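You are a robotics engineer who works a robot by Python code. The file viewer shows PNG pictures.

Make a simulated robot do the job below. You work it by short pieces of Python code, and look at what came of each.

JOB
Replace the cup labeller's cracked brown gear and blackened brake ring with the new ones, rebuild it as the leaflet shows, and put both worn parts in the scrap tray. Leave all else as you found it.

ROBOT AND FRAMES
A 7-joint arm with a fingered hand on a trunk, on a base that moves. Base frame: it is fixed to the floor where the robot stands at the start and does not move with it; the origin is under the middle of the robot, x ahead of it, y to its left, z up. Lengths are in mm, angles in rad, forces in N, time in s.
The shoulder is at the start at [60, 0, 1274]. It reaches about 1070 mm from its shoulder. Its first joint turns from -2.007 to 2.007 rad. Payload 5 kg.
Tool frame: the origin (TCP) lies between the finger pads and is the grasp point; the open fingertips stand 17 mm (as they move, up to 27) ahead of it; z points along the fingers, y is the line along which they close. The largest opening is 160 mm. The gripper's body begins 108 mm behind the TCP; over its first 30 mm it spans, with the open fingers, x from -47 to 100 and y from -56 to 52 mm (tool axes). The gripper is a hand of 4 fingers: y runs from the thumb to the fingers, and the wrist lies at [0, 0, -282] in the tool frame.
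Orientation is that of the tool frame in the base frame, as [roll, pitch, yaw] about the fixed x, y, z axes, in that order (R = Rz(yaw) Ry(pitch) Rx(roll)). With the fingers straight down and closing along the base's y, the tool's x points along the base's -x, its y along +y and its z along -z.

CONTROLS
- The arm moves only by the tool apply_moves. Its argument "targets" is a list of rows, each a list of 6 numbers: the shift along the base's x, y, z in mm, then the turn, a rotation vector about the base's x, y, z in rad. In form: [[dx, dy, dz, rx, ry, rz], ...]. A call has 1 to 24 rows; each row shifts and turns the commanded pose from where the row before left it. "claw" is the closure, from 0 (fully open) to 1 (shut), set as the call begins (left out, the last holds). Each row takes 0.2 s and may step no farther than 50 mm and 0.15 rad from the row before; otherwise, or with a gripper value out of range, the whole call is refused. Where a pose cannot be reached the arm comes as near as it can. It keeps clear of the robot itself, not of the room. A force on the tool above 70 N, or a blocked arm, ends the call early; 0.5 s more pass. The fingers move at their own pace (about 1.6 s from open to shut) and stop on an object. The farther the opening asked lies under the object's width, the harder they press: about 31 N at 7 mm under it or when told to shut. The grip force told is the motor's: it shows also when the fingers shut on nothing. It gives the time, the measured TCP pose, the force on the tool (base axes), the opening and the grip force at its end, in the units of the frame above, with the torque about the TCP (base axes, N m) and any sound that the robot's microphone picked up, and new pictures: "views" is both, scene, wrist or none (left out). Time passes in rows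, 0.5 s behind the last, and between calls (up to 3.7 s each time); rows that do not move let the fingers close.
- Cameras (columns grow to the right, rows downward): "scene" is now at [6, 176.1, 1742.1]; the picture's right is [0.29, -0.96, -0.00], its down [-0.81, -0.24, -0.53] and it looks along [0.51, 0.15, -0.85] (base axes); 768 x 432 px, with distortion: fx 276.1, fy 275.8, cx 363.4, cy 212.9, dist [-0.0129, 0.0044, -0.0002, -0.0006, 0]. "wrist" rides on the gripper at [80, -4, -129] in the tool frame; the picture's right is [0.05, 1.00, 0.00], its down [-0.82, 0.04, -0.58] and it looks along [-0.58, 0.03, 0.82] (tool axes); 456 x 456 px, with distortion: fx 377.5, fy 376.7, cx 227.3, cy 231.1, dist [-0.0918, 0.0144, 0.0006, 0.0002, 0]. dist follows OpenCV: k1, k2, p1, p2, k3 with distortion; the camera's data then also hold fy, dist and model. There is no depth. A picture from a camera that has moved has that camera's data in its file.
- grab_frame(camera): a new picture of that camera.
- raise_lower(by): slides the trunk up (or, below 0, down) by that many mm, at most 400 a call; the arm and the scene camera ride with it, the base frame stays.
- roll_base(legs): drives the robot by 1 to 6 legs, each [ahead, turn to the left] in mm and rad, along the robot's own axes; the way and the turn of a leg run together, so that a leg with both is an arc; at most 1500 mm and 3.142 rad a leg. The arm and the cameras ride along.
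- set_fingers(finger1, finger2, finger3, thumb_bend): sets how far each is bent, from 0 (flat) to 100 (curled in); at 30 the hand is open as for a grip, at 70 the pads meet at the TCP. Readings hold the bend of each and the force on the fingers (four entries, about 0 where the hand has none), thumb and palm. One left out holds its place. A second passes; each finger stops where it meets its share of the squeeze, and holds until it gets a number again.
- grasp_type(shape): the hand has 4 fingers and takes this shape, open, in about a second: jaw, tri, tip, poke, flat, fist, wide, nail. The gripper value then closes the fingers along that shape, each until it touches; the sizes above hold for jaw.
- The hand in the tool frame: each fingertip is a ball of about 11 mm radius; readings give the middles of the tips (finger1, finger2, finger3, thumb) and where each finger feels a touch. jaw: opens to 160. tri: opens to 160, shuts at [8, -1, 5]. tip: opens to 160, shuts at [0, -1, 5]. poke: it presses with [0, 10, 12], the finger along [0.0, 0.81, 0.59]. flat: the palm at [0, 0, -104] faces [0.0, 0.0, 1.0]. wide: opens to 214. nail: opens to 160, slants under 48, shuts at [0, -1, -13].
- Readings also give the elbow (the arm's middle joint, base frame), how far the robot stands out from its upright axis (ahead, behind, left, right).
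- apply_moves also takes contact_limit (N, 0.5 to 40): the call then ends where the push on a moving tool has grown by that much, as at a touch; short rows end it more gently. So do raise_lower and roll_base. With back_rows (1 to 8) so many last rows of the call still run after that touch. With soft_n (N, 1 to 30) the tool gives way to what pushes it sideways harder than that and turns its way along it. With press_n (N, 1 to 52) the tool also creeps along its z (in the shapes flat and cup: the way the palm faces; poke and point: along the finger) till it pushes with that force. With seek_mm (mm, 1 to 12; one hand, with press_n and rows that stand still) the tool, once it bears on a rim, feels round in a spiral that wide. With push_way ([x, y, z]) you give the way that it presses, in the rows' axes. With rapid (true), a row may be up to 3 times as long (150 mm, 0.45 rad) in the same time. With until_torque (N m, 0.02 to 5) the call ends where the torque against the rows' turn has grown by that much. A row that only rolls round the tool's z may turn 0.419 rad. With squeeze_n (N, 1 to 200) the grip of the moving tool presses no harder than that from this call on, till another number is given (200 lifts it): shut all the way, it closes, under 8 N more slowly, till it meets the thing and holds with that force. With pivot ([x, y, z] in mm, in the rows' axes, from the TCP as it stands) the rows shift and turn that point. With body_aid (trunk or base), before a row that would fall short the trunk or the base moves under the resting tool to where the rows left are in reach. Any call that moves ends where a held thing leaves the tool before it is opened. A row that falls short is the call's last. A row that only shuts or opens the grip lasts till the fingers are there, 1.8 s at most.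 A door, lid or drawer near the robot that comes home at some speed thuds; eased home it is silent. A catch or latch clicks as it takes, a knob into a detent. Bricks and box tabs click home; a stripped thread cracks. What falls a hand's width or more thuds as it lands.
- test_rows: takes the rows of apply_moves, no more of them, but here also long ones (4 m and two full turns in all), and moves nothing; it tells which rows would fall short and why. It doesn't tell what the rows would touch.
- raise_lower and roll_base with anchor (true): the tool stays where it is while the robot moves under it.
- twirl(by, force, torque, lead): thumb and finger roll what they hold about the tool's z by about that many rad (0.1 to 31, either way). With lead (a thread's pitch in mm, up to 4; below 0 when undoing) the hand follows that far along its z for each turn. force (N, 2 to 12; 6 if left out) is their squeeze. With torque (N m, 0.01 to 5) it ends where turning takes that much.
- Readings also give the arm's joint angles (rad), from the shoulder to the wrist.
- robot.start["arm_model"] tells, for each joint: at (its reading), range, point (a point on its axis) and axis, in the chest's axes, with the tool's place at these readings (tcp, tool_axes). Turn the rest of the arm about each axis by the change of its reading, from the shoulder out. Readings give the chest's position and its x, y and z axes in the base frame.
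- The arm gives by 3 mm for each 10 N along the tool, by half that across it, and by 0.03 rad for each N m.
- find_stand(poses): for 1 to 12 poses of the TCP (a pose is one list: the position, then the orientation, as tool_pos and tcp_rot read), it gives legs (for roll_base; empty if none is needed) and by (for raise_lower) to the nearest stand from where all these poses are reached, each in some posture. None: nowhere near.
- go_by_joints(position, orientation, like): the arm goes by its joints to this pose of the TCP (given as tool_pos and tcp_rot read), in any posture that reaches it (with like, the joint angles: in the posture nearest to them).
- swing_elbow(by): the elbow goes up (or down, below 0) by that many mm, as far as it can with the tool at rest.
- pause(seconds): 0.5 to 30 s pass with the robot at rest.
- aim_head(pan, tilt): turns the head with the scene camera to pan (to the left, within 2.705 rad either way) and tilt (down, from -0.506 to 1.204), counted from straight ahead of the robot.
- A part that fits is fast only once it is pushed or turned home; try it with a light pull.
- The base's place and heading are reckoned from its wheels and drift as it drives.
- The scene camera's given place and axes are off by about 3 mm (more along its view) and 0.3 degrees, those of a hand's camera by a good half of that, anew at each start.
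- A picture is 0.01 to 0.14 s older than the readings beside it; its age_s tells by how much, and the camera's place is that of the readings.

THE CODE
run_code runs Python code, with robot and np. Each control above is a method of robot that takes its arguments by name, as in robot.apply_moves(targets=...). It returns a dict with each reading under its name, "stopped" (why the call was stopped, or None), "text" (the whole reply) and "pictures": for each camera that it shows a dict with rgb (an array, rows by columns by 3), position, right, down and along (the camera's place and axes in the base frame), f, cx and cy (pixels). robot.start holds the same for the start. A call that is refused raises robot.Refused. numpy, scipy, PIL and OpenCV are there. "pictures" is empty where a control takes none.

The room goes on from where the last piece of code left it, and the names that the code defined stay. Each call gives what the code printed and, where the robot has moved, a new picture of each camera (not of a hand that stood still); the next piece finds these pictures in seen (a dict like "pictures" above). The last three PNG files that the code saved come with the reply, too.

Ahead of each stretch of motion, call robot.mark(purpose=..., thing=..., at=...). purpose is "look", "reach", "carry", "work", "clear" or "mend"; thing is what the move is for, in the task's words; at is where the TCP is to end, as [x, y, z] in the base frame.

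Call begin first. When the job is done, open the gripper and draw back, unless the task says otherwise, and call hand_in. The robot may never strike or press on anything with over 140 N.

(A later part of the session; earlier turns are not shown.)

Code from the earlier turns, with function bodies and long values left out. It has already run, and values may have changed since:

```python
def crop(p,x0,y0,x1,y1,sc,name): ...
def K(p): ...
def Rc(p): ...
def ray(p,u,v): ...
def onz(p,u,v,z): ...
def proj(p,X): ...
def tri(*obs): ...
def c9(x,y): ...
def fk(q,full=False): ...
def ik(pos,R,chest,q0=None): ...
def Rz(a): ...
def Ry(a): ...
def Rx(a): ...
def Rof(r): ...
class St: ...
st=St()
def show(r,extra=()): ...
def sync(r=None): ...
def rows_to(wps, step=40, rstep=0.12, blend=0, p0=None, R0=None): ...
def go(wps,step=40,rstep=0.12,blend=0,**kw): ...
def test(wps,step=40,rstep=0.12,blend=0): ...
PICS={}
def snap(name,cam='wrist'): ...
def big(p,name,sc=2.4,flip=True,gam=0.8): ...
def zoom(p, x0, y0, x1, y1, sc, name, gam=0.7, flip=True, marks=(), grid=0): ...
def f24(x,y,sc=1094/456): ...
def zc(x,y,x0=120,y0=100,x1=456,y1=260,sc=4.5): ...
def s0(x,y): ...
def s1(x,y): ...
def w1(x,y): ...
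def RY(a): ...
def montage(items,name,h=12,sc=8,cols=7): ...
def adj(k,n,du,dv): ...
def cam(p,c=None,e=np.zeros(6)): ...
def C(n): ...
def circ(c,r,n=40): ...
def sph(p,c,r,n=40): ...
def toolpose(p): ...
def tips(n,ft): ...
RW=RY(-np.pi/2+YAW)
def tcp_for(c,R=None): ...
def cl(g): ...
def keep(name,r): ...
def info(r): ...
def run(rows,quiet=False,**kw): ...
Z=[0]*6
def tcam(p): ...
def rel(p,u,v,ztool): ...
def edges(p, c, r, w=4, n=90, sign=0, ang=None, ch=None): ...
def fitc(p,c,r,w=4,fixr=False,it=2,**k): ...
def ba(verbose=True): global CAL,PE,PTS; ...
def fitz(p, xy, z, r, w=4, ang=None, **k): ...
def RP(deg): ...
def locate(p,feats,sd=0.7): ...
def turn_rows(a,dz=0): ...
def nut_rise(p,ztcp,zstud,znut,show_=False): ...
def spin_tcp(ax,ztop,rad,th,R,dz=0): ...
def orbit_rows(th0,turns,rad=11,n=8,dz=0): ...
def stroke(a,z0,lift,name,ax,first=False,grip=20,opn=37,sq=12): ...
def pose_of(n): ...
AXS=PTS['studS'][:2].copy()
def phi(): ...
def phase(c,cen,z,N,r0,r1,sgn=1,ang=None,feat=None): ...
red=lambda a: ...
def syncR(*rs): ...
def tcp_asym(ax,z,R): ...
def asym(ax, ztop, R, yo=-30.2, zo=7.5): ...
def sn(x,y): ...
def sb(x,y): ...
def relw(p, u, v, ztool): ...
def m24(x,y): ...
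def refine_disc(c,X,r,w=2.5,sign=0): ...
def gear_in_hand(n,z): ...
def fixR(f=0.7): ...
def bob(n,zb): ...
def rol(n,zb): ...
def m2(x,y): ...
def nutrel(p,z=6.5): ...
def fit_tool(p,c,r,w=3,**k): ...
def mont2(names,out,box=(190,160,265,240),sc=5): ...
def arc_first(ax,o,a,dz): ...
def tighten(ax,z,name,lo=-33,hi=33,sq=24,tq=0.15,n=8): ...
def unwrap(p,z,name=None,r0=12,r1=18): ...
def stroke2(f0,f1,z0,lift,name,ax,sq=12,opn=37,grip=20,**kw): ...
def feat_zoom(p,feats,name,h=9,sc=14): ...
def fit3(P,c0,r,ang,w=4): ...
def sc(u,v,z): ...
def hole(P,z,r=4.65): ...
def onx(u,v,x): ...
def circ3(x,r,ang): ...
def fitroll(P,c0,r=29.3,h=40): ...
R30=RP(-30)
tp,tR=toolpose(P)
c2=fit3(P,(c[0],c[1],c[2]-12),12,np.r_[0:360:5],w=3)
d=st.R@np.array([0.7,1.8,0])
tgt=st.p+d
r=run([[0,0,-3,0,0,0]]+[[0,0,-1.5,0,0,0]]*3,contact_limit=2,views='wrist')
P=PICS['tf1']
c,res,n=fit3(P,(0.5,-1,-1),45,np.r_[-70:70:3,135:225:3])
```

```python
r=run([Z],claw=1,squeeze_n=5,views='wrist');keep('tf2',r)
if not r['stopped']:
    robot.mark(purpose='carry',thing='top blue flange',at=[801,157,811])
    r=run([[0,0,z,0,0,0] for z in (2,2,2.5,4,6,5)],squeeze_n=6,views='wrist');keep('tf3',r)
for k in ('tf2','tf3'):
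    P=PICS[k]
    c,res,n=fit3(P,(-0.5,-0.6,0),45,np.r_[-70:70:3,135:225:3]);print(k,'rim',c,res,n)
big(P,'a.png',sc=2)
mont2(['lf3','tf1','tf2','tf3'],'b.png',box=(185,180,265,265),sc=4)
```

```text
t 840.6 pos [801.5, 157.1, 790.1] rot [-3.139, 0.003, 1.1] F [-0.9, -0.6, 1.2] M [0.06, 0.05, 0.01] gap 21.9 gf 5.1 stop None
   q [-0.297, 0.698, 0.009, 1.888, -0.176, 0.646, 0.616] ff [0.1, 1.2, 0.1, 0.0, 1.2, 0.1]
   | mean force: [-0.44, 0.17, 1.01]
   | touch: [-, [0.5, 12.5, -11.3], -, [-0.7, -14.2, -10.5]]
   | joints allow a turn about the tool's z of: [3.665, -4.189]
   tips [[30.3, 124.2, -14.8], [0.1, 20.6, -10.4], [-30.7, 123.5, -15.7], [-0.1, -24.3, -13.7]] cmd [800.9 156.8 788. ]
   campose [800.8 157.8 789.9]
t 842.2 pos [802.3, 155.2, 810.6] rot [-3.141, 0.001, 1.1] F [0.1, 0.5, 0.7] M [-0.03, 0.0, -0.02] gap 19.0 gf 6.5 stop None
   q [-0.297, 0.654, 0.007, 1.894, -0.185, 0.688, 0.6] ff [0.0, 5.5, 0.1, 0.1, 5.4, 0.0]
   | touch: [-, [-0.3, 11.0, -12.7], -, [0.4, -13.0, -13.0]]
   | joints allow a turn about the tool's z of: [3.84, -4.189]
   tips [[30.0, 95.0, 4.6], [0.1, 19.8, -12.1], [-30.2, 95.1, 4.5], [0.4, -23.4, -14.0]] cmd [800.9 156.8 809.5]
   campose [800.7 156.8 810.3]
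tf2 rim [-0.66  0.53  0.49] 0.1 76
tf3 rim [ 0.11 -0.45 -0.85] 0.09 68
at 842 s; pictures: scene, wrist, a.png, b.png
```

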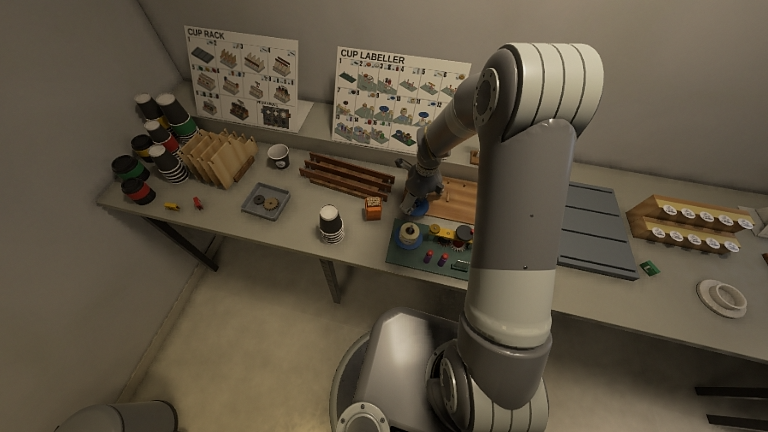

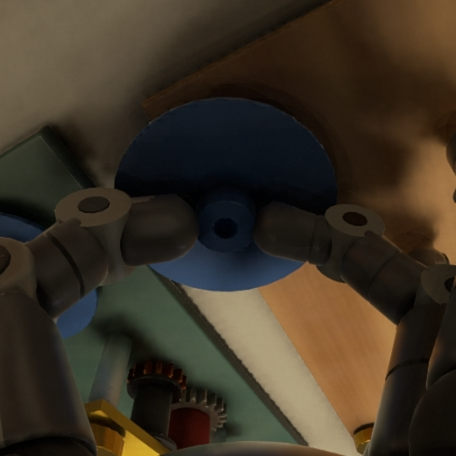

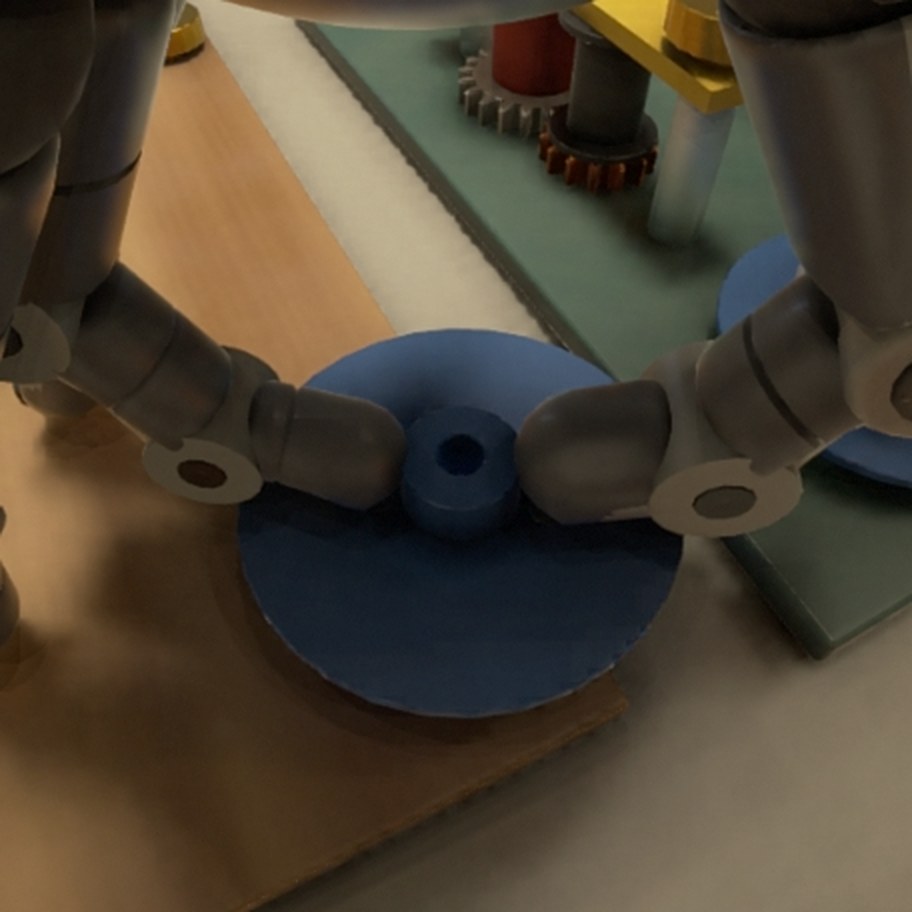

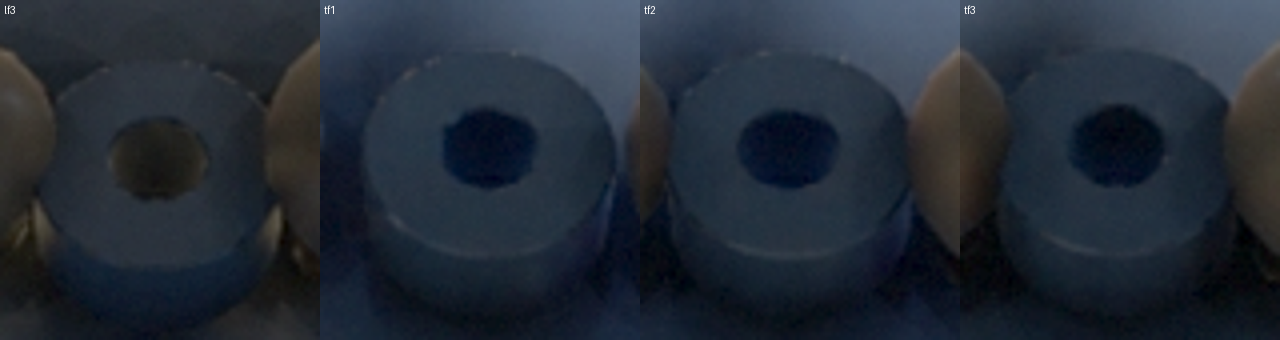

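```python
robot.mark(purpose='carry',thing='top blue flange',at=[680,155,846])
r=go([((792,157,890),RP(-20)),((700,155.3,890),RW),((679.8,155.2,884),RW)],step=22,rstep=0.1,blend=40,views='wrist');keep('tf4',r)
P=PICS['tf4']
c,res,n=fit3(P,(-0.3,-0.4,-0.5),45,np.r_[-70:70:3,135:225:3]);print('rim',c,res,n)
print(fitc(tcam(P),(-0.4,-0.3,-12.4),4.65,2,fixr=True,ang=np.r_[0:360:5]))
syncR(r)
big(P,'a.png',sc=2)
f={k:tuple(proj(cam(P),PTS[k]).ravel()) for k in ('studL','studM','pBL','pFL','bFR')};print(f)
feat_zoom(P,f,'b.png')
```

```text
t 844.6 pos [680.0, 155.8, 886.1] rot [-3.136, 0.004, 1.62] F [0.2, 0.1, 0.5] M [-0.03, 0.02, -0.02] gap 19.0 gf 5.8 stop None
   q [-0.262, 0.309, 0.141, 2.243, -0.26, 0.696, 0.234] ff [0.1, 5.3, 0.0, 0.0, 5.4, 0.0]
   | touch: [-, [-0.4, 10.6, -12.4], -, [0.9, -13.2, -13.0]]
   | joints allow a turn about the tool's z of: [4.712, -3.84]
   tips [[30.0, 95.0, 4.6], [0.1, 19.0, -12.4], [-30.4, 95.0, 4.3], [0.4, -23.4, -14.0]] cmd [679.8 155.2 884. ]
   campose [680.2 156.5 885.7]
rim [-0.79 -0.39 -0.2 ] 0.14 64
(array([ -0.73,  -0.1 , -12.4 ]), 4.65, 0.13, 72)
R err [-0.0056, 0.0058, -0.0025]
{'studL': (np.float64(244.4964451438943), np.float64(298.8275034474521)), 'studM': (np.float64(239.10260507930496), np.float64(329.40434700279667)), 'pBL': (np.float64(343.97691730180077), np.float64(44.06412447142779)), 'pFL': (np.float64(57.78682774659413), np.float64(31.69084816635595)), 'bFR': (np.float64(298.0984503399712), np.float64(428.52937536515446))}
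at 845 s; pictures: scene, wrist, a.png, b.png
```

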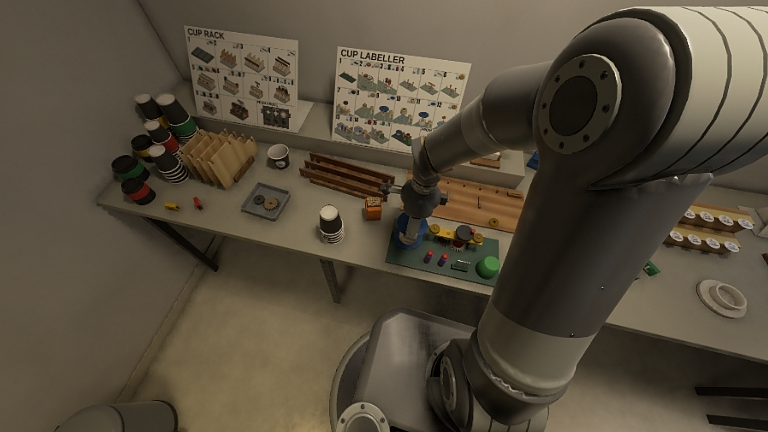

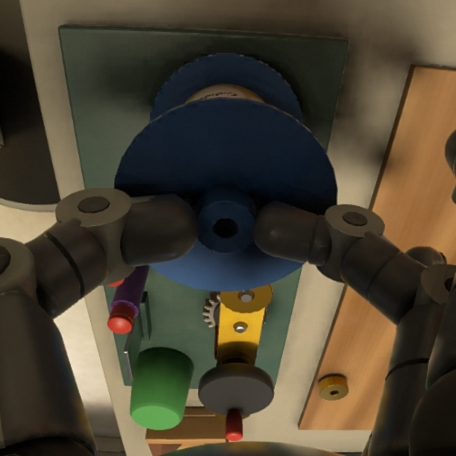

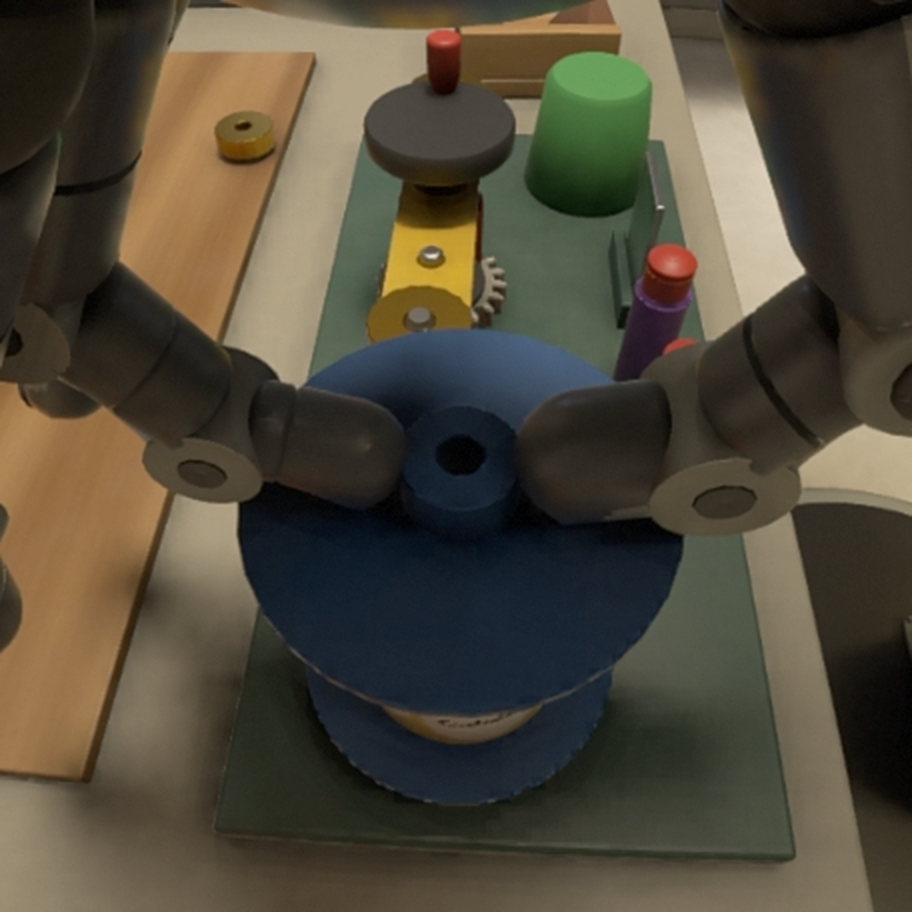

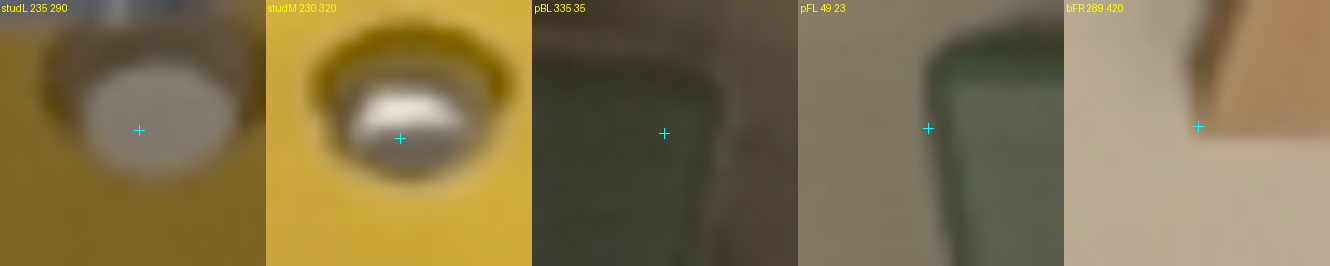

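```python
f={'studL':(245.86,298.07),'studM':(239.64,328.6),'pBL':(347.85,41.3),'pFL':(58.3,28.5),'bFR':(298.07,429.1)}
c_,tp,res=locate(P,f);print(tp,res)
Rm=toolpose(P)[1]
b=tp+Rm@np.array([-0.75,-0.35,3]);print('bore',b,'err',AXS-b[:2], 'meas',st.m,'cmd',st.p)
# lower flange as a direct reference, in the located camera
print(fitc(c_,(679.3,154.4,803.4),45,3,fixr=True,ang=np.r_[30:150:2]))
```

```text
[679.5  154.75 884.71] [ 0.  -0.   0.5  0.4 -1.1  0.2 -0.  -0.3  0.4 -0.3]
bore [679.17 153.96 881.72] err [-0.03  0.34] meas [680.1  156.15 885.9 ] cmd [679.8 155.2 884. ]
(array([678.7 , 154.67, 803.4 ]), 45, 0.13, 59)
at 845 s; pictures: none, as the robot has not moved
```

```python
r=run([[0,0,-2.5,0,0,0]]*5+[[0,0,-4,0,0,0]]*6+[[0,0,-1.5,0,0,0]]*4,contact_limit=3.5,views='wrist');keep('tf5',r)
P=PICS['tf5'];tp,tR=toolpose(P)
c,res,n=fit3(P,(-0.6,-0.4,-0.5),45,np.r_[-70:70:3,135:225:3]);print('rim',c,res,n,st.m+tR@c)
big(P,'a.png',sc=2)
```

```text
t 848.2 pos [680.4, 154.8, 844.8] rot [-3.14, 0.001, 1.619] F [0.8, 0.2, 0.5] M [0.0, 0.03, 0.01] gap 19.5 gf 6.6 stop stopped in row 15: the force on the tool changed by as much as was asked; the commanded pose now lies on the row's line, as far along as the tool got
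   q [-0.278, 0.4, 0.124, 2.258, -0.253, 0.567, 0.293] ff [0.1, 6.1, 0.0, 0.0, 7.0, 0.1]
   | touch: [-, [-0.5, 10.6, -12.2], -, [-0.1, -14.1, -11.7]]
   | joints allow a turn about the tool's z of: [4.538, -3.84]
   | stopped in row 15: the force on the tool changed by as much as was asked; the commanded pose now lies on the row's line, as far along as the tool got
   tips [[30.0, 95.0, 4.6], [0.1, 19.0, -12.4], [-30.4, 95.0, 4.3], [0.4, -23.4, -14.0]] cmd [679.8 155.2 844.8]
   campose [680.5 155.3 844.9]
rim [ 0.22 -0.42 -1.38] 0.14 67 [680.04 155.26 846.21]
at 848 s; pictures: scene, wrist, a.png
```

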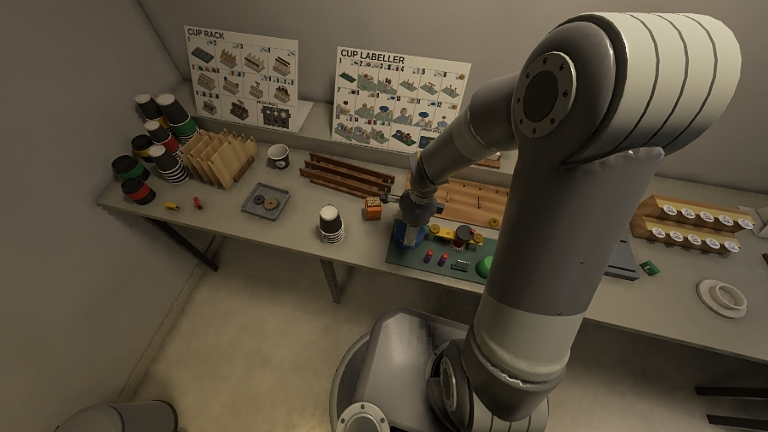

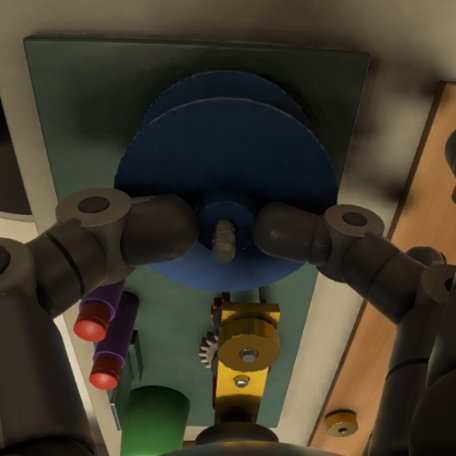

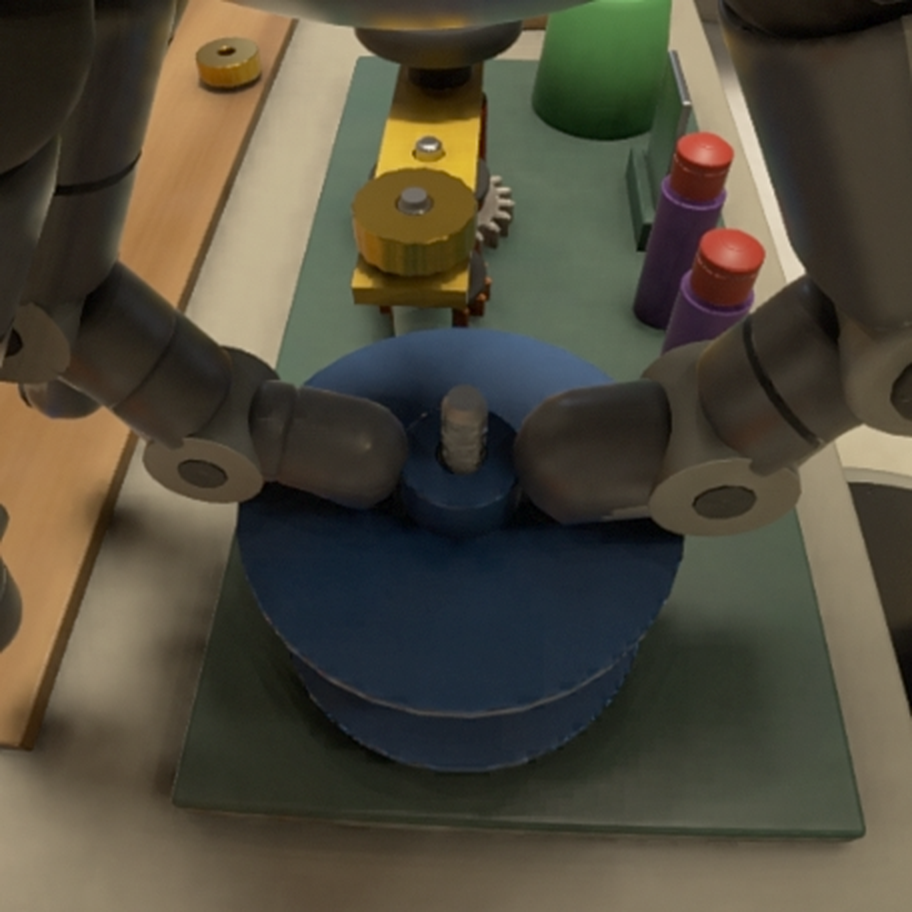

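```python
robot.mark(purpose='clear',thing='top blue flange',at=[680,155,898])
r=run([[0,0,0.5,0,0,0]],claw=cl(38),quiet=True);print(r['finger_gap'],r['force'],r['stopped'],r['finger forces'])
r=go([((680,155,898),RW)],step=22,views='wrist',quiet=True);keep('tf6',r);print(r['force'],r['stopped'])
robot.mark(purpose='reach',thing='knurled nut of the label spool',at=[818.3,-105.3,806.6])
r=robot.grasp_type(shape='tip');print(r['fingertips'],r['stopped'])
R90=RP(90)
r=go([((800,100,898),RP(35)),((818.3,-95,865),RP(85)),((818.3,-105.3,832),R90)],step=36,rstep=0.135,blend=55,claw=cl(41),squeeze_n=12,views='wrist');keep('sn0',r)
P=PICS['sn0'];syncR(r)
big(P,'a.png',sc=2);big(PICS['tf6'],'b.png',sc=2)
```

```text
38.4 [-0.2, 0.2, 1.0] None [0.0, 0.1, 0.0, 0.0, 0.0, 0.0]
[0.4, -0.3, 0.8] None
[[30.3, 125.1, -15.6], [0.5, 90.0, 7.4], [-30.2, 126.0, -15.2], [0.0, -89.0, 5.8]] None
t 855.0 pos [819.7, -105.6, 831.7] rot [-3.14, 0.001, -3.087] F [-0.1, -0.3, 0.2] M [0.01, 0.03, 0.0] gap 41.0 gf 0.1 stop None
   q [0.485, 0.653, 0.346, 1.878, -0.541, 0.775, -1.761] ff [0.0, 0.1, 0.0, 0.0, 0.0, 0.1]
   | joints allow a turn about the tool's z of: [6.283, -1.571]
   tips [[29.9, 123.8, -13.9], [-0.6, 31.5, 6.2], [-30.6, 120.8, -10.6], [0.1, -34.4, 3.4]] cmd [ 818.3 -105.3  832. ]
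   campose [ 820.8 -105.9  832.2]
R err [-0.0014, -0.0025, 0.0033]
at 855 s; pictures: scene, wrist, a.png, b.png
```

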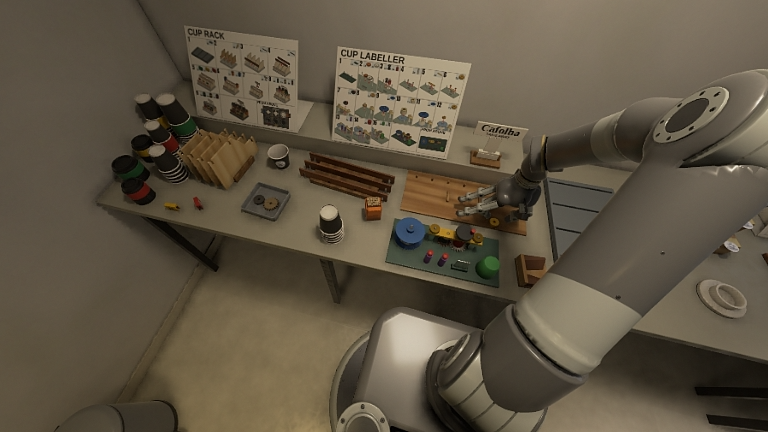

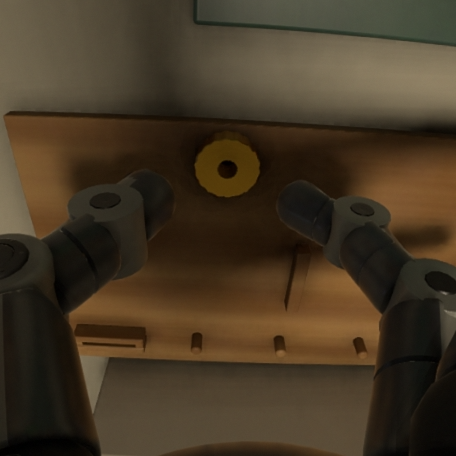

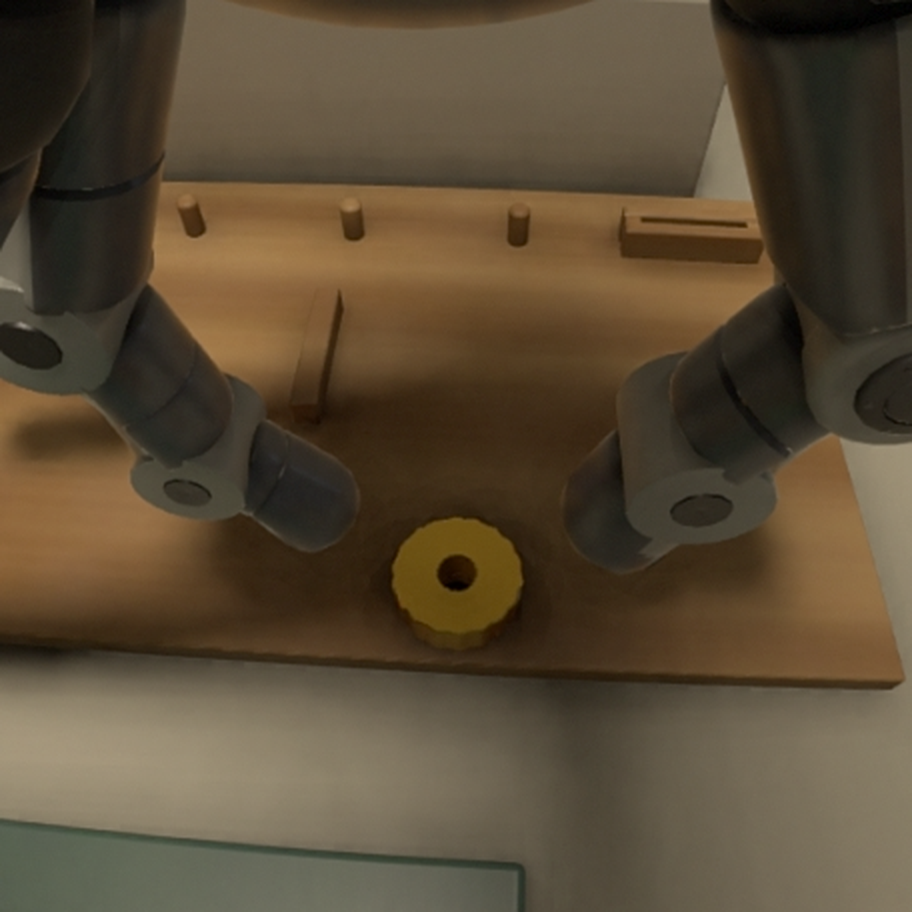

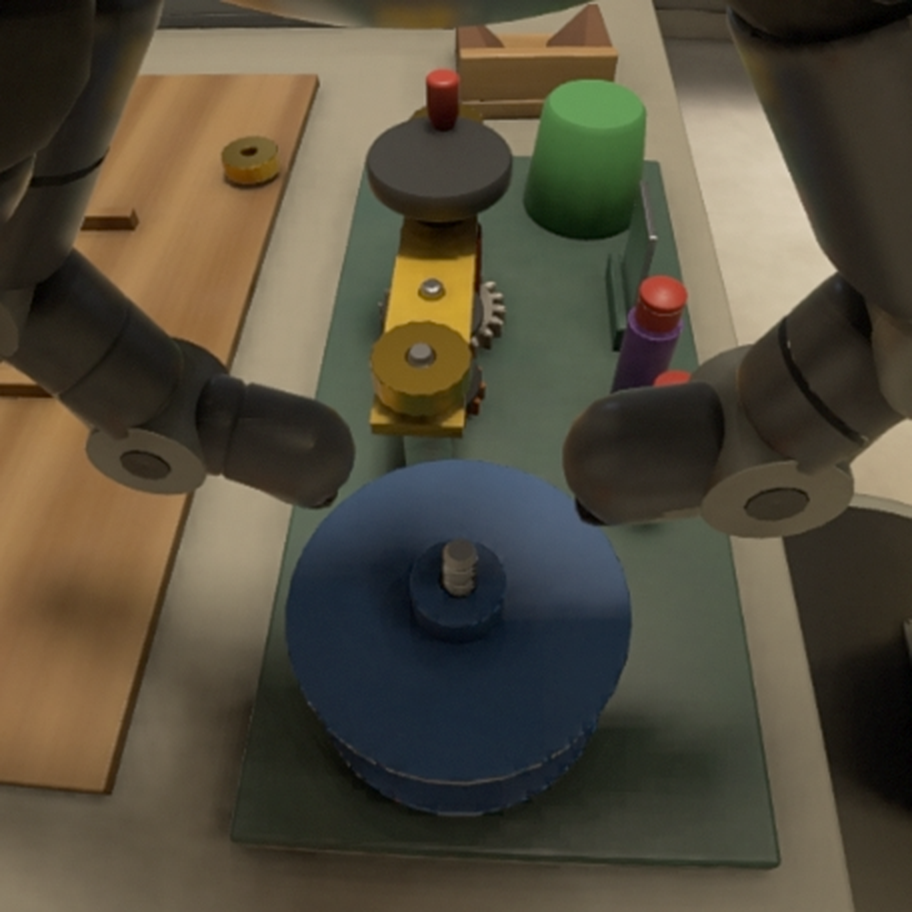

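```python
P=PICS['sn0'];tc=tcam(P)
print([k for k in PICS])
for z in (29,30,31,32): print(z,fitc(tc,(2,0.5,z),15.5,3,ang=np.r_[0:360:4]),fitc(tc,(2,0.5,z),4.5,2,ang=np.r_[0:360:8]))
Q=PICS['tf6'];tq,Rq=toolpose(Q)
cf,res,n=fit3(Q,(0,0,52),45,np.r_[0:360:3]);print('flange',cf,res,n,tq+Rq@cf)
s=fitc(tcam(Q),(0,0,cf[2]-28.6),3,3,ang=np.r_[0:360:8]);print('stud',s,tq+Rq@s[0])
h=fitc(tcam(Q),(0,0,cf[2]-12.2),12,3,ang=np.r_[-120:120:5]);print('hub',h,tq+Rq@h[0])
```

```text
['lab0', 'lf0', 'lf1', 'lab1', 'lab2', 'W1', 'cr0', 'cr1', 'cr2', 'cr3', 'cr4', 'cr5', 'cr6', 'nR0', 'nR1', 'nR2', 'nR3', 'nR4', 'nR5', 'nR6', 'nR7', 'nR8', 'nR9', 'nR10', 'nR11', 'nR12', 'nR13', 'nR14', 'sp0', 'sp1', 'sp2', 'nR15', 'nR16', 'nR17', 'nR18', 'nR19', 'nR20', 'nR21', 'nR22', 'nL0', 'nL1', 'nL2', 'nL3', 'nL4', 'nL5', 'nL6', 'nL7', 'nL8', 'nL9', 'nL10', 'nL11', 'nL12', 'nL13', 'nL14', 'nL15', 'nL16', 'nL17', 'br0', 'br1', 'br2', 'br3', 'br4', 'br5', 'ro0', 'ro1', 'ro2', 'ro3', 'ro4', 'ro5', 'bo0', 'bo1', 'bo2', 'bo3', 'bo4', 'bo5', 'ge0', 'ge1', 'ge2', 'ge3', 'ge4', 'ge5', 'ge6', 'ge7', 'ge8', 'ge9', 'ge10', 'ge11', 'ge12', 'ge13', 'ge14', 'ge15', 'ge16', 'ge17', 'ge18', 'tr0', 'tr1', 'tr2', 'tr3', 'wg0', 'wg1', 'wg2', 'wg3', 'wg4', 'wg5', 'wg6', 'wg7', 'bo6', 'bo7', 'bo8', 'bo9', 'bo10', 'bo11', 'ro6', 'ro7', 'ro8', 'ro9', 'ro10', 'ro11', 'br6', 'br7', 'br8', 'br9', 'nL18', 'nL19', 'nL20', 'nL21', 'nL22', 'nL23', 'nL24', 'nL25', 'nL26', 'nL27', 'nL28', 'nL29', 'nL30', 'nL31', 'nL32', 'nL33', 'nL34', 'nL35', 'nL36', 'nL37a', 'nL37', 'nL38a', 'nL38', 'nL39a', 'nL39', 'nR23', 'nR24', 'nR25', 'nR26', 'nR27', 'nR28', 'nR29', 'nR30', 'nR31', 'nR32', 'nR33', 'nR34', 'nR35', 'nR36', 'nR37', 'nR38', 'nR39', 'nR40', 'nR41a', 'nR41', 'nR42a', 'nR42', 'nS0', 'nS1', 'nS2', 'nS2_0', 'nS2_1', 'nS2_2', 'nS3',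 'nS4', 'nS5', 'nS6', 'nS7', 'nS8', 'nS9', 'cr7', 'cr8', 'cr9', 'cr10', 'cr11', 'cr12', 'cr13', 'cr14', 'cr15', 'cr16', 'fa0', 'fa1', 'fa2', 'fa3', 'fa4', 'fa5', 'fa6', 'fa7', 'fa8', 'fa9', 'fa10', 'rl0', 'rl1', 'rl2', 'rl3', 'rl4', 'rl5', 'ob0', 'ob1', 'ob2', 'ob3', 'ob4', 'ob5', 'ob6', 'ob7', 'ob8', 'ob9', 'ob10', 'ob11', 'ob12', 'ob13', 'ob14', 'tr4', 'sc_t', 'tr5', 'tr6', 'nb0', 'nb1', 'nb2', 'nb3', 'nb4', 'nb5', 'nb6', 'nb7', 'nb8', 'nb9', 'nb10', 'nb11', 'nb12', 'nb13', 'nb14', 'nb15', 'nb16', 'nb17', 'rl6', 'rl7', 'rl8', 'rl9', 'rl10', 'rl11', 's11', 'rl12', 'lf2', 'lf3', 'lf4', 'lf5', 'lf6', 'lf7', 'lf8', 'lf9', 'rm0', 'rm1', 'rm2', 'rm3', 'rm4', 'rm5', 'tf0', 'tf1', 'tf2', 'tf3', 'tf4', 'tf5', 'tf6', 'sn0']
29 (array([ 3.61,  0.23, 29.  ]), np.float64(14.87), 0.14, 73) (array([ 3.62,  0.3 , 29.  ]), np.float64(4.44), 0.06, 45)
30 (array([ 3.26,  0.28, 30.  ]), np.float64(14.93), 0.15, 90) (array([ 3.15,  0.32, 30.  ]), np.float64(4.46), 0.07, 45)
31 (array([ 2.77,  0.31, 31.  ]), np.float64(15.04), 0.17, 90) (array([ 2.65,  0.34, 31.  ]), np.float64(4.5), 0.02, 45)
32 (array([ 2.26,  0.33, 32.  ]), np.float64(15.13), 0.16, 90) (array([ 2.17,  0.37, 32.  ]), np.float64(4.51), 0.02, 45)
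flange [ 0.55  0.03 53.05] 0.17 115 [679.71 155.69 847.07]
stud (array([-0.06, -0.2 , 24.45]), np.float64(2.92), 0.11, 39) [679.45 155.11 875.67]
hub (array([ 0.43,  0.33, 40.85]), np.float64(11.93), 0.1, 48) [679.98 155.6  859.27]
at 855 s; pictures: none, as the robot has not moved
```

```python
d=st.R@np.array([2.5,0.9,0]);tgt=st.p+d
r=go([((tgt[0],tgt[1],812),None)],step=12,quiet=True)
r=run([[0,0,-3,0,0,0],[0,0,-2,0,0,0],[0,0,-1.5,0,0,0]],contact_limit=3,views='wrist');keep('sn1',r)
print(fit3(PICS['sn1'],(0,-0.6,4.5),15,np.r_[0:360:4],w=3),hole(PICS['sn1'],4.5,4.5))
big(PICS['sn1'],'a.png',sc=2)
```

```text
t 857.2 pos [816.1, -105.2, 806.5] rot [-3.139, 0.003, -3.087] F [0.2, -0.1, 0.5] M [-0.01, 0.06, -0.03] gap 42.5 gf 0.0 stop stopped in row 3: the force on the tool changed by as much as was asked; the commanded pose now lies on the row's line, as far along as the tool got
   q [0.468, 0.693, 0.325, 1.888, -0.55, 0.714, -1.719] ff [0.1, 0.6, 0.1, 0.0, 0.1, 0.0]
   | touch: [-, [1.9, 29.6, 18.4], -, -]
   | joints allow a turn about the tool's z of: [6.283, -1.571]
   | stopped in row 3: the force on the tool changed by as much as was asked; the commanded pose now lies on the row's line, as far along as the tool got
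   tips [[29.9, 123.8, -13.9], [-0.6, 31.5, 6.2], [-30.2, 125.4, -15.0], [-0.1, -34.8, 3.7]] cmd [ 815.8 -104.5  806.2]
   campose [ 815.7 -105.9  806. ]
(array([-1.11, -0.55,  6.26]), np.float64(0.14), 90) (array([-0.1, -0.6,  4.5]), 4.5, 0.06, 72)
at 857 s; pictures: scene, wrist, a.png
```

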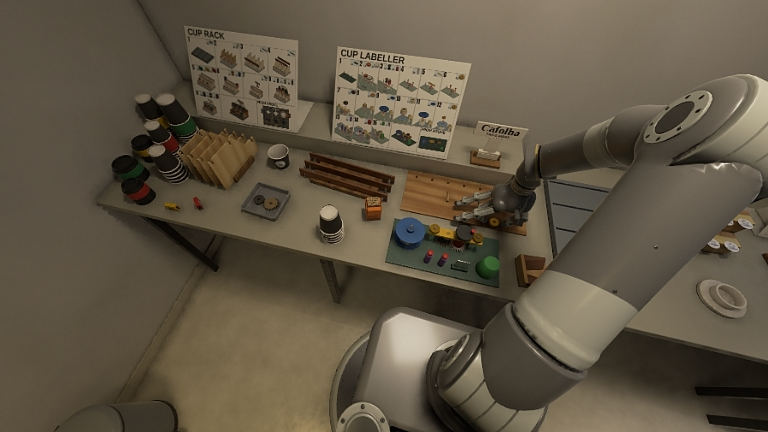

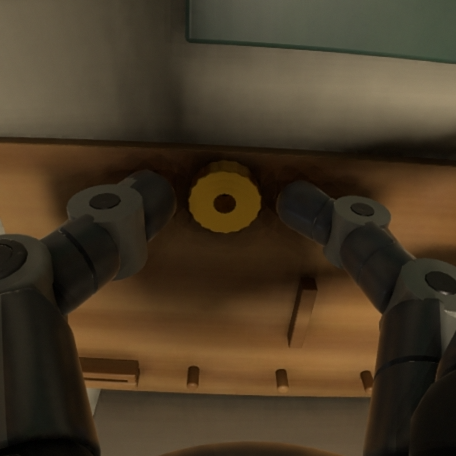

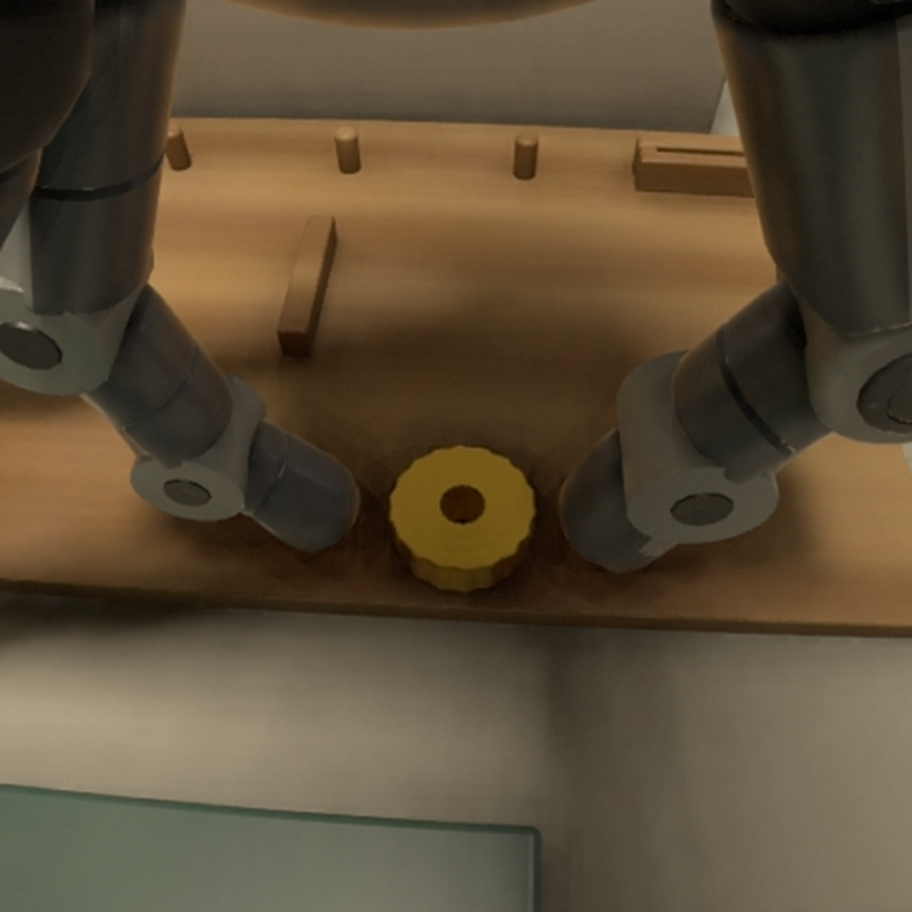

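```python
ks=['nL18','nL19','nL20','nL21','nR24','nR25','nS8','nS9','sn1']
mont2(ks,'b.png',box=(165,150,285,250),sc=3)
for k in ks:
    P=PICS[k];print(k,P['tp'],P.get('ft'),hole(P,4.5,4.5))
```

```text
nL18 [809.5 100.1 824.3] [[30.6, 120.7, -11.0], [0.0, 22.6, 5.1], [-29.9, 119.6, -9.8], [-0.5, -32.0, 3.1]] (array([-0.59, -0.34,  4.5 ]), 4.5, 0.22, 38)
nL19 [809.5 100.1 824.3] None (array([-1.13, -0.16,  4.5 ]), 4.5, 0.19, 32)
nL20 [810.3 100.3 807.1] [[30.1, 122.6, -12.7], [0.3, 30.1, 6.6], [-30.3, 118.9, -8.8], [0.0, -33.6, 4.1]] (array([-0.07, -0.84,  4.5 ]), 4.5, 0.07, 35)
nL21 [810.   99.  826.1] [[30.7, 94.6, 5.2], [-0.1, 20.7, 5.4], [-29.8, 94.5, 3.5], [0.0, -24.8, 3.9]] (array([-0.55, -0.55,  4.5 ]), 4.5, 0.17, 34)
nR24 [ 822.8 -108.1  826.4] None (array([-1.09, -0.56,  4.5 ]), 4.5, 0.15, 31)
nR25 [ 818.8 -108.2  806.9] [[29.7, 124.5, -15.4], [-0.6, 30.7, 5.7], [-30.0, 124.9, -14.8], [-0.9, -34.5, 4.2]] (array([-0.12,  0.17,  4.5 ]), 4.5, 0.12, 45)
nS8 [678.6 153.9 883.3] [[29.6, 94.5, 4.1], [0.9, 22.0, 5.9], [-30.3, 94.4, 5.1], [0.6, -25.3, 2.9]] (array([-1.58,  0.51,  4.5 ]), 4.5, 0.07, 72)
nS9 [ 819.1 -105.9  806.6] [[29.6, 94.5, 4.1], [0.2, 20.6, 6.0], [-30.3, 94.4, 5.1], [-0.1, -24.9, 4.2]] (array([-1.61, -0.14,  4.5 ]), 4.5, 0.14, 51)
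sn1 [ 816.1 -105.2  806.5] [[29.9, 123.8, -13.9], [-0.6, 31.5, 6.2], [-30.2, 125.4, -15.0], [-0.1, -34.8, 3.7]] (array([-0.1, -0.6,  4.5]), 4.5, 0.06, 72)
at 857 s; pictures: b.png
```

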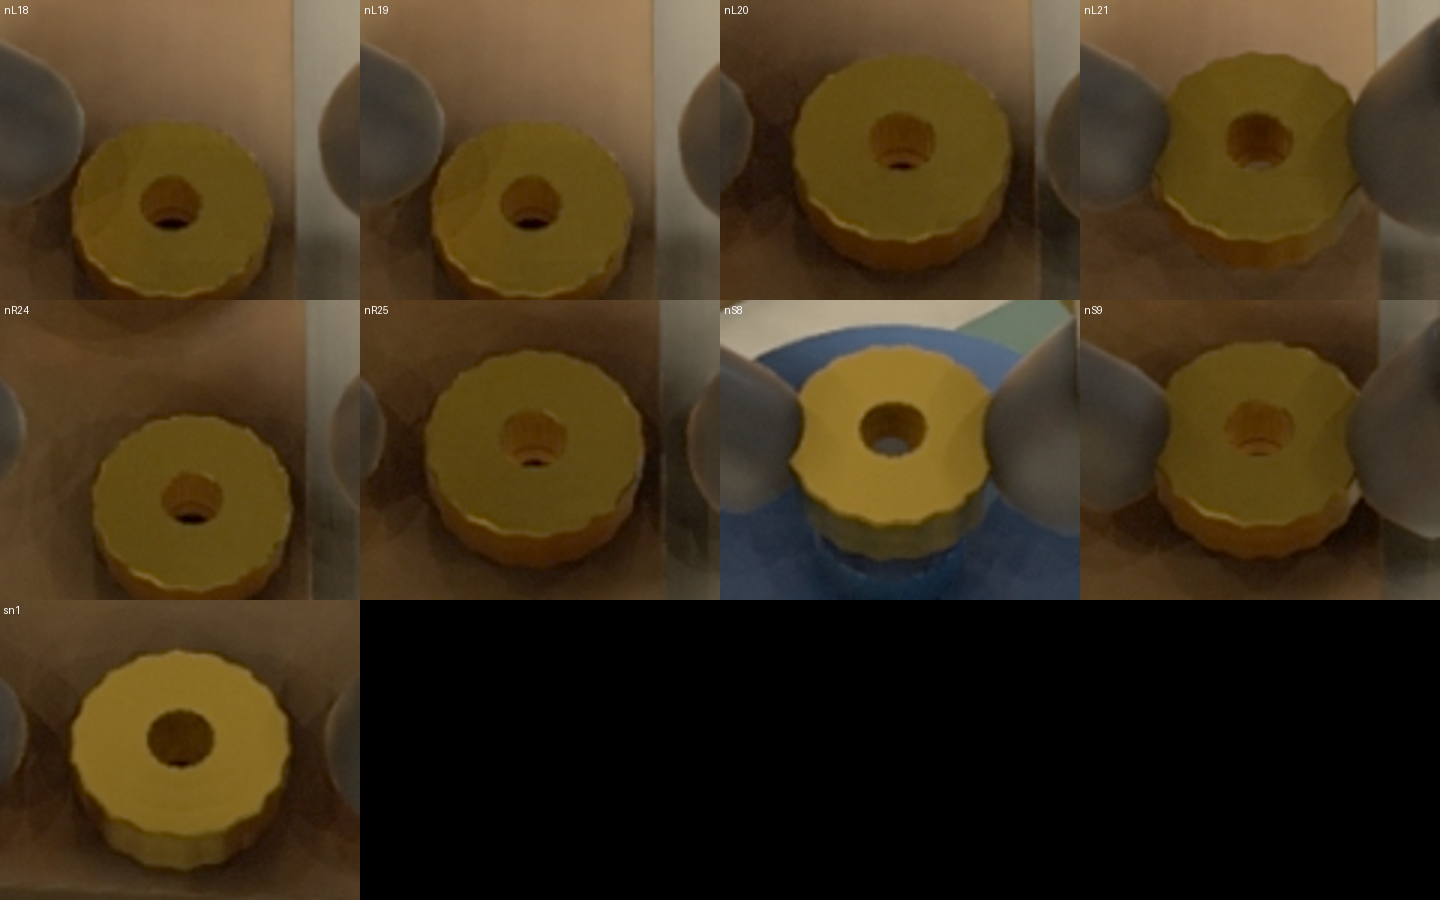

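```python
r=run([Z],claw=cl(20),squeeze_n=12,quiet=True);print(r['finger_gap'],r['finger forces'],r['stopped'])
robot.mark(purpose='carry',thing='knurled nut of the label spool',at=[679.2,154.2,882])
r=run([[0,0,3,0,0,0],[0,0,7,0,0,0],[0,0,12,0,0,0]],views='wrist');keep('sn2',r)
print(hole(PICS['sn2'],5,4.5))
mont2(['sn1','sn2'],'b.png',box=(165,150,285,250),sc=3)
```

```text
28.9 [0.0, 9.3, 0.0, 0.1, 9.8, 0.0] None
t 859.6 pos [817.4, -105.9, 829.6] rot [-3.141, 0.004, -3.088] F [0.3, -0.8, -0.6] M [0.03, 0.0, -0.01] gap 29.0 gf 12.1 stop None
   q [0.483, 0.651, 0.344, 1.894, -0.543, 0.757, -1.749] ff [0.0, 9.2, 0.0, 0.0, 8.7, 0.1]
   | touch: [-, [-0.1, 13.3, 5.2], -, [0.4, -16.6, 5.5]]
   | joints allow a turn about the tool's z of: [6.283, -1.571]
   tips [[30.4, 108.1, -0.7], [-0.4, 21.1, 5.2], [-29.5, 93.5, 4.8], [0.7, -25.7, 3.3]] cmd [ 815.8 -104.5  828.2]
   campose [ 816.1 -104.8  828.7]
(array([-0.07, -1.22,  5.  ]), 4.5, 0.03, 72)
at 860 s; pictures: scene, wrist, b.png
```

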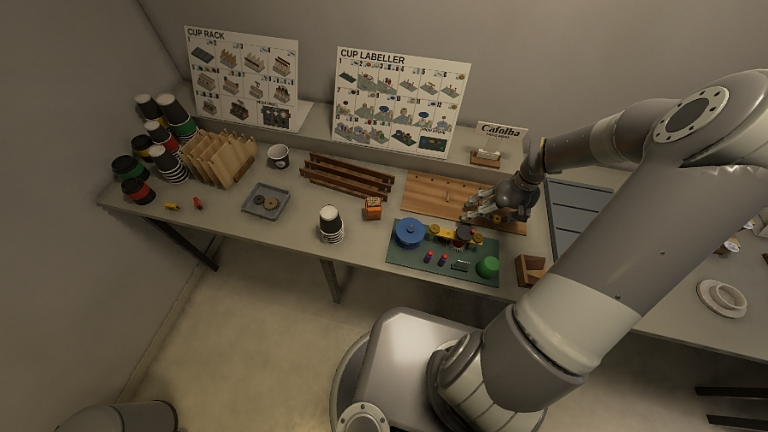

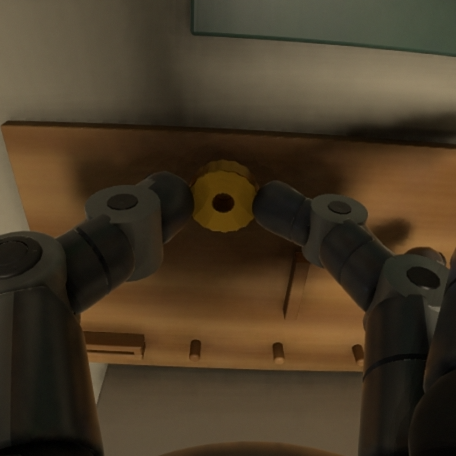

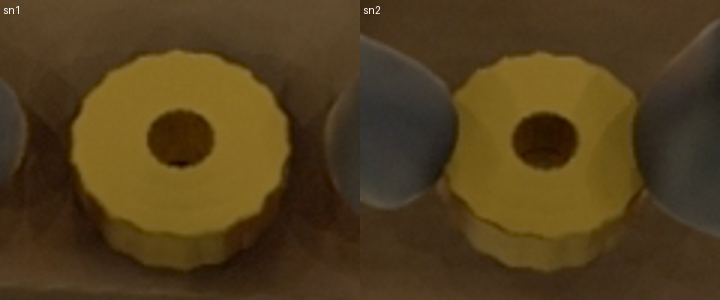

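```python
R190=RP(190);o=np.array([-0.1,-1.2,0]);tg=np.r_[AXS,0]-R190@o
rows,p1,R1=rows_to([((812,-20,905),RP(110)),((745,145,915),RP(165)),((tg[0],tg[1],902),R190)],step=34,rstep=0.125,blend=55)
print(robot.test_rows(targets=rows)['text'][-300:])
r=run(rows,views='wrist');keep('sn3',r);st.f=190
P=PICS['sn3'];tc=tcam(P);Rm=syncR(r)
print('bore',hole(P,5.2,4.5))
cf,res,n=fit3(P,(0,-1,st.m[2]-846.5),45,np.r_[0:360:3]);print('flange',cf,res,n)
big(P,'a.png',sc=2)
```

```text
every row is in reach
fingertips at the last pose, as now bent (base frame): [[580.0, 100.0, 903.0], [658.0, 149.0, 897.0], [580.0, 162.0, 898.0], [704.0, 160.0, 899.0]]
t 863.3 pos [679.0, 153.9, 902.1] rot [3.139, 0.003, -1.35] F [-0.4, 0.0, -0.7] M [0.01, -0.02, -0.01] gap 28.9 gf 12.0 stop None
   q [0.417, 0.396, 0.897, 2.246, -0.693, 0.815, -2.756] ff [0.1, 9.1, 0.1, 0.1, 8.6, 0.0]
   | touch: [-, [-0.7, 12.4, 5.2], -, [-0.4, -16.7, 5.4]]
   | joints allow a turn about the tool's z of: [6.283, -0.524]
   tips [[30.4, 108.1, -0.7], [-0.5, 19.1, 5.3], [-29.5, 93.5, 4.8], [0.7, -25.7, 3.3]] cmd [678.  153.9 902. ]
   campose [678.8 154.  902.2]
R err [0.0022, 0.0027, -0.0043]
bore (array([-0.69, -1.17,  5.2 ]), 4.5, 0.17, 30)
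flange [-2.03 -1.04 57.22] 0.17 100
at 863 s; pictures: scene, wrist, a.png
```

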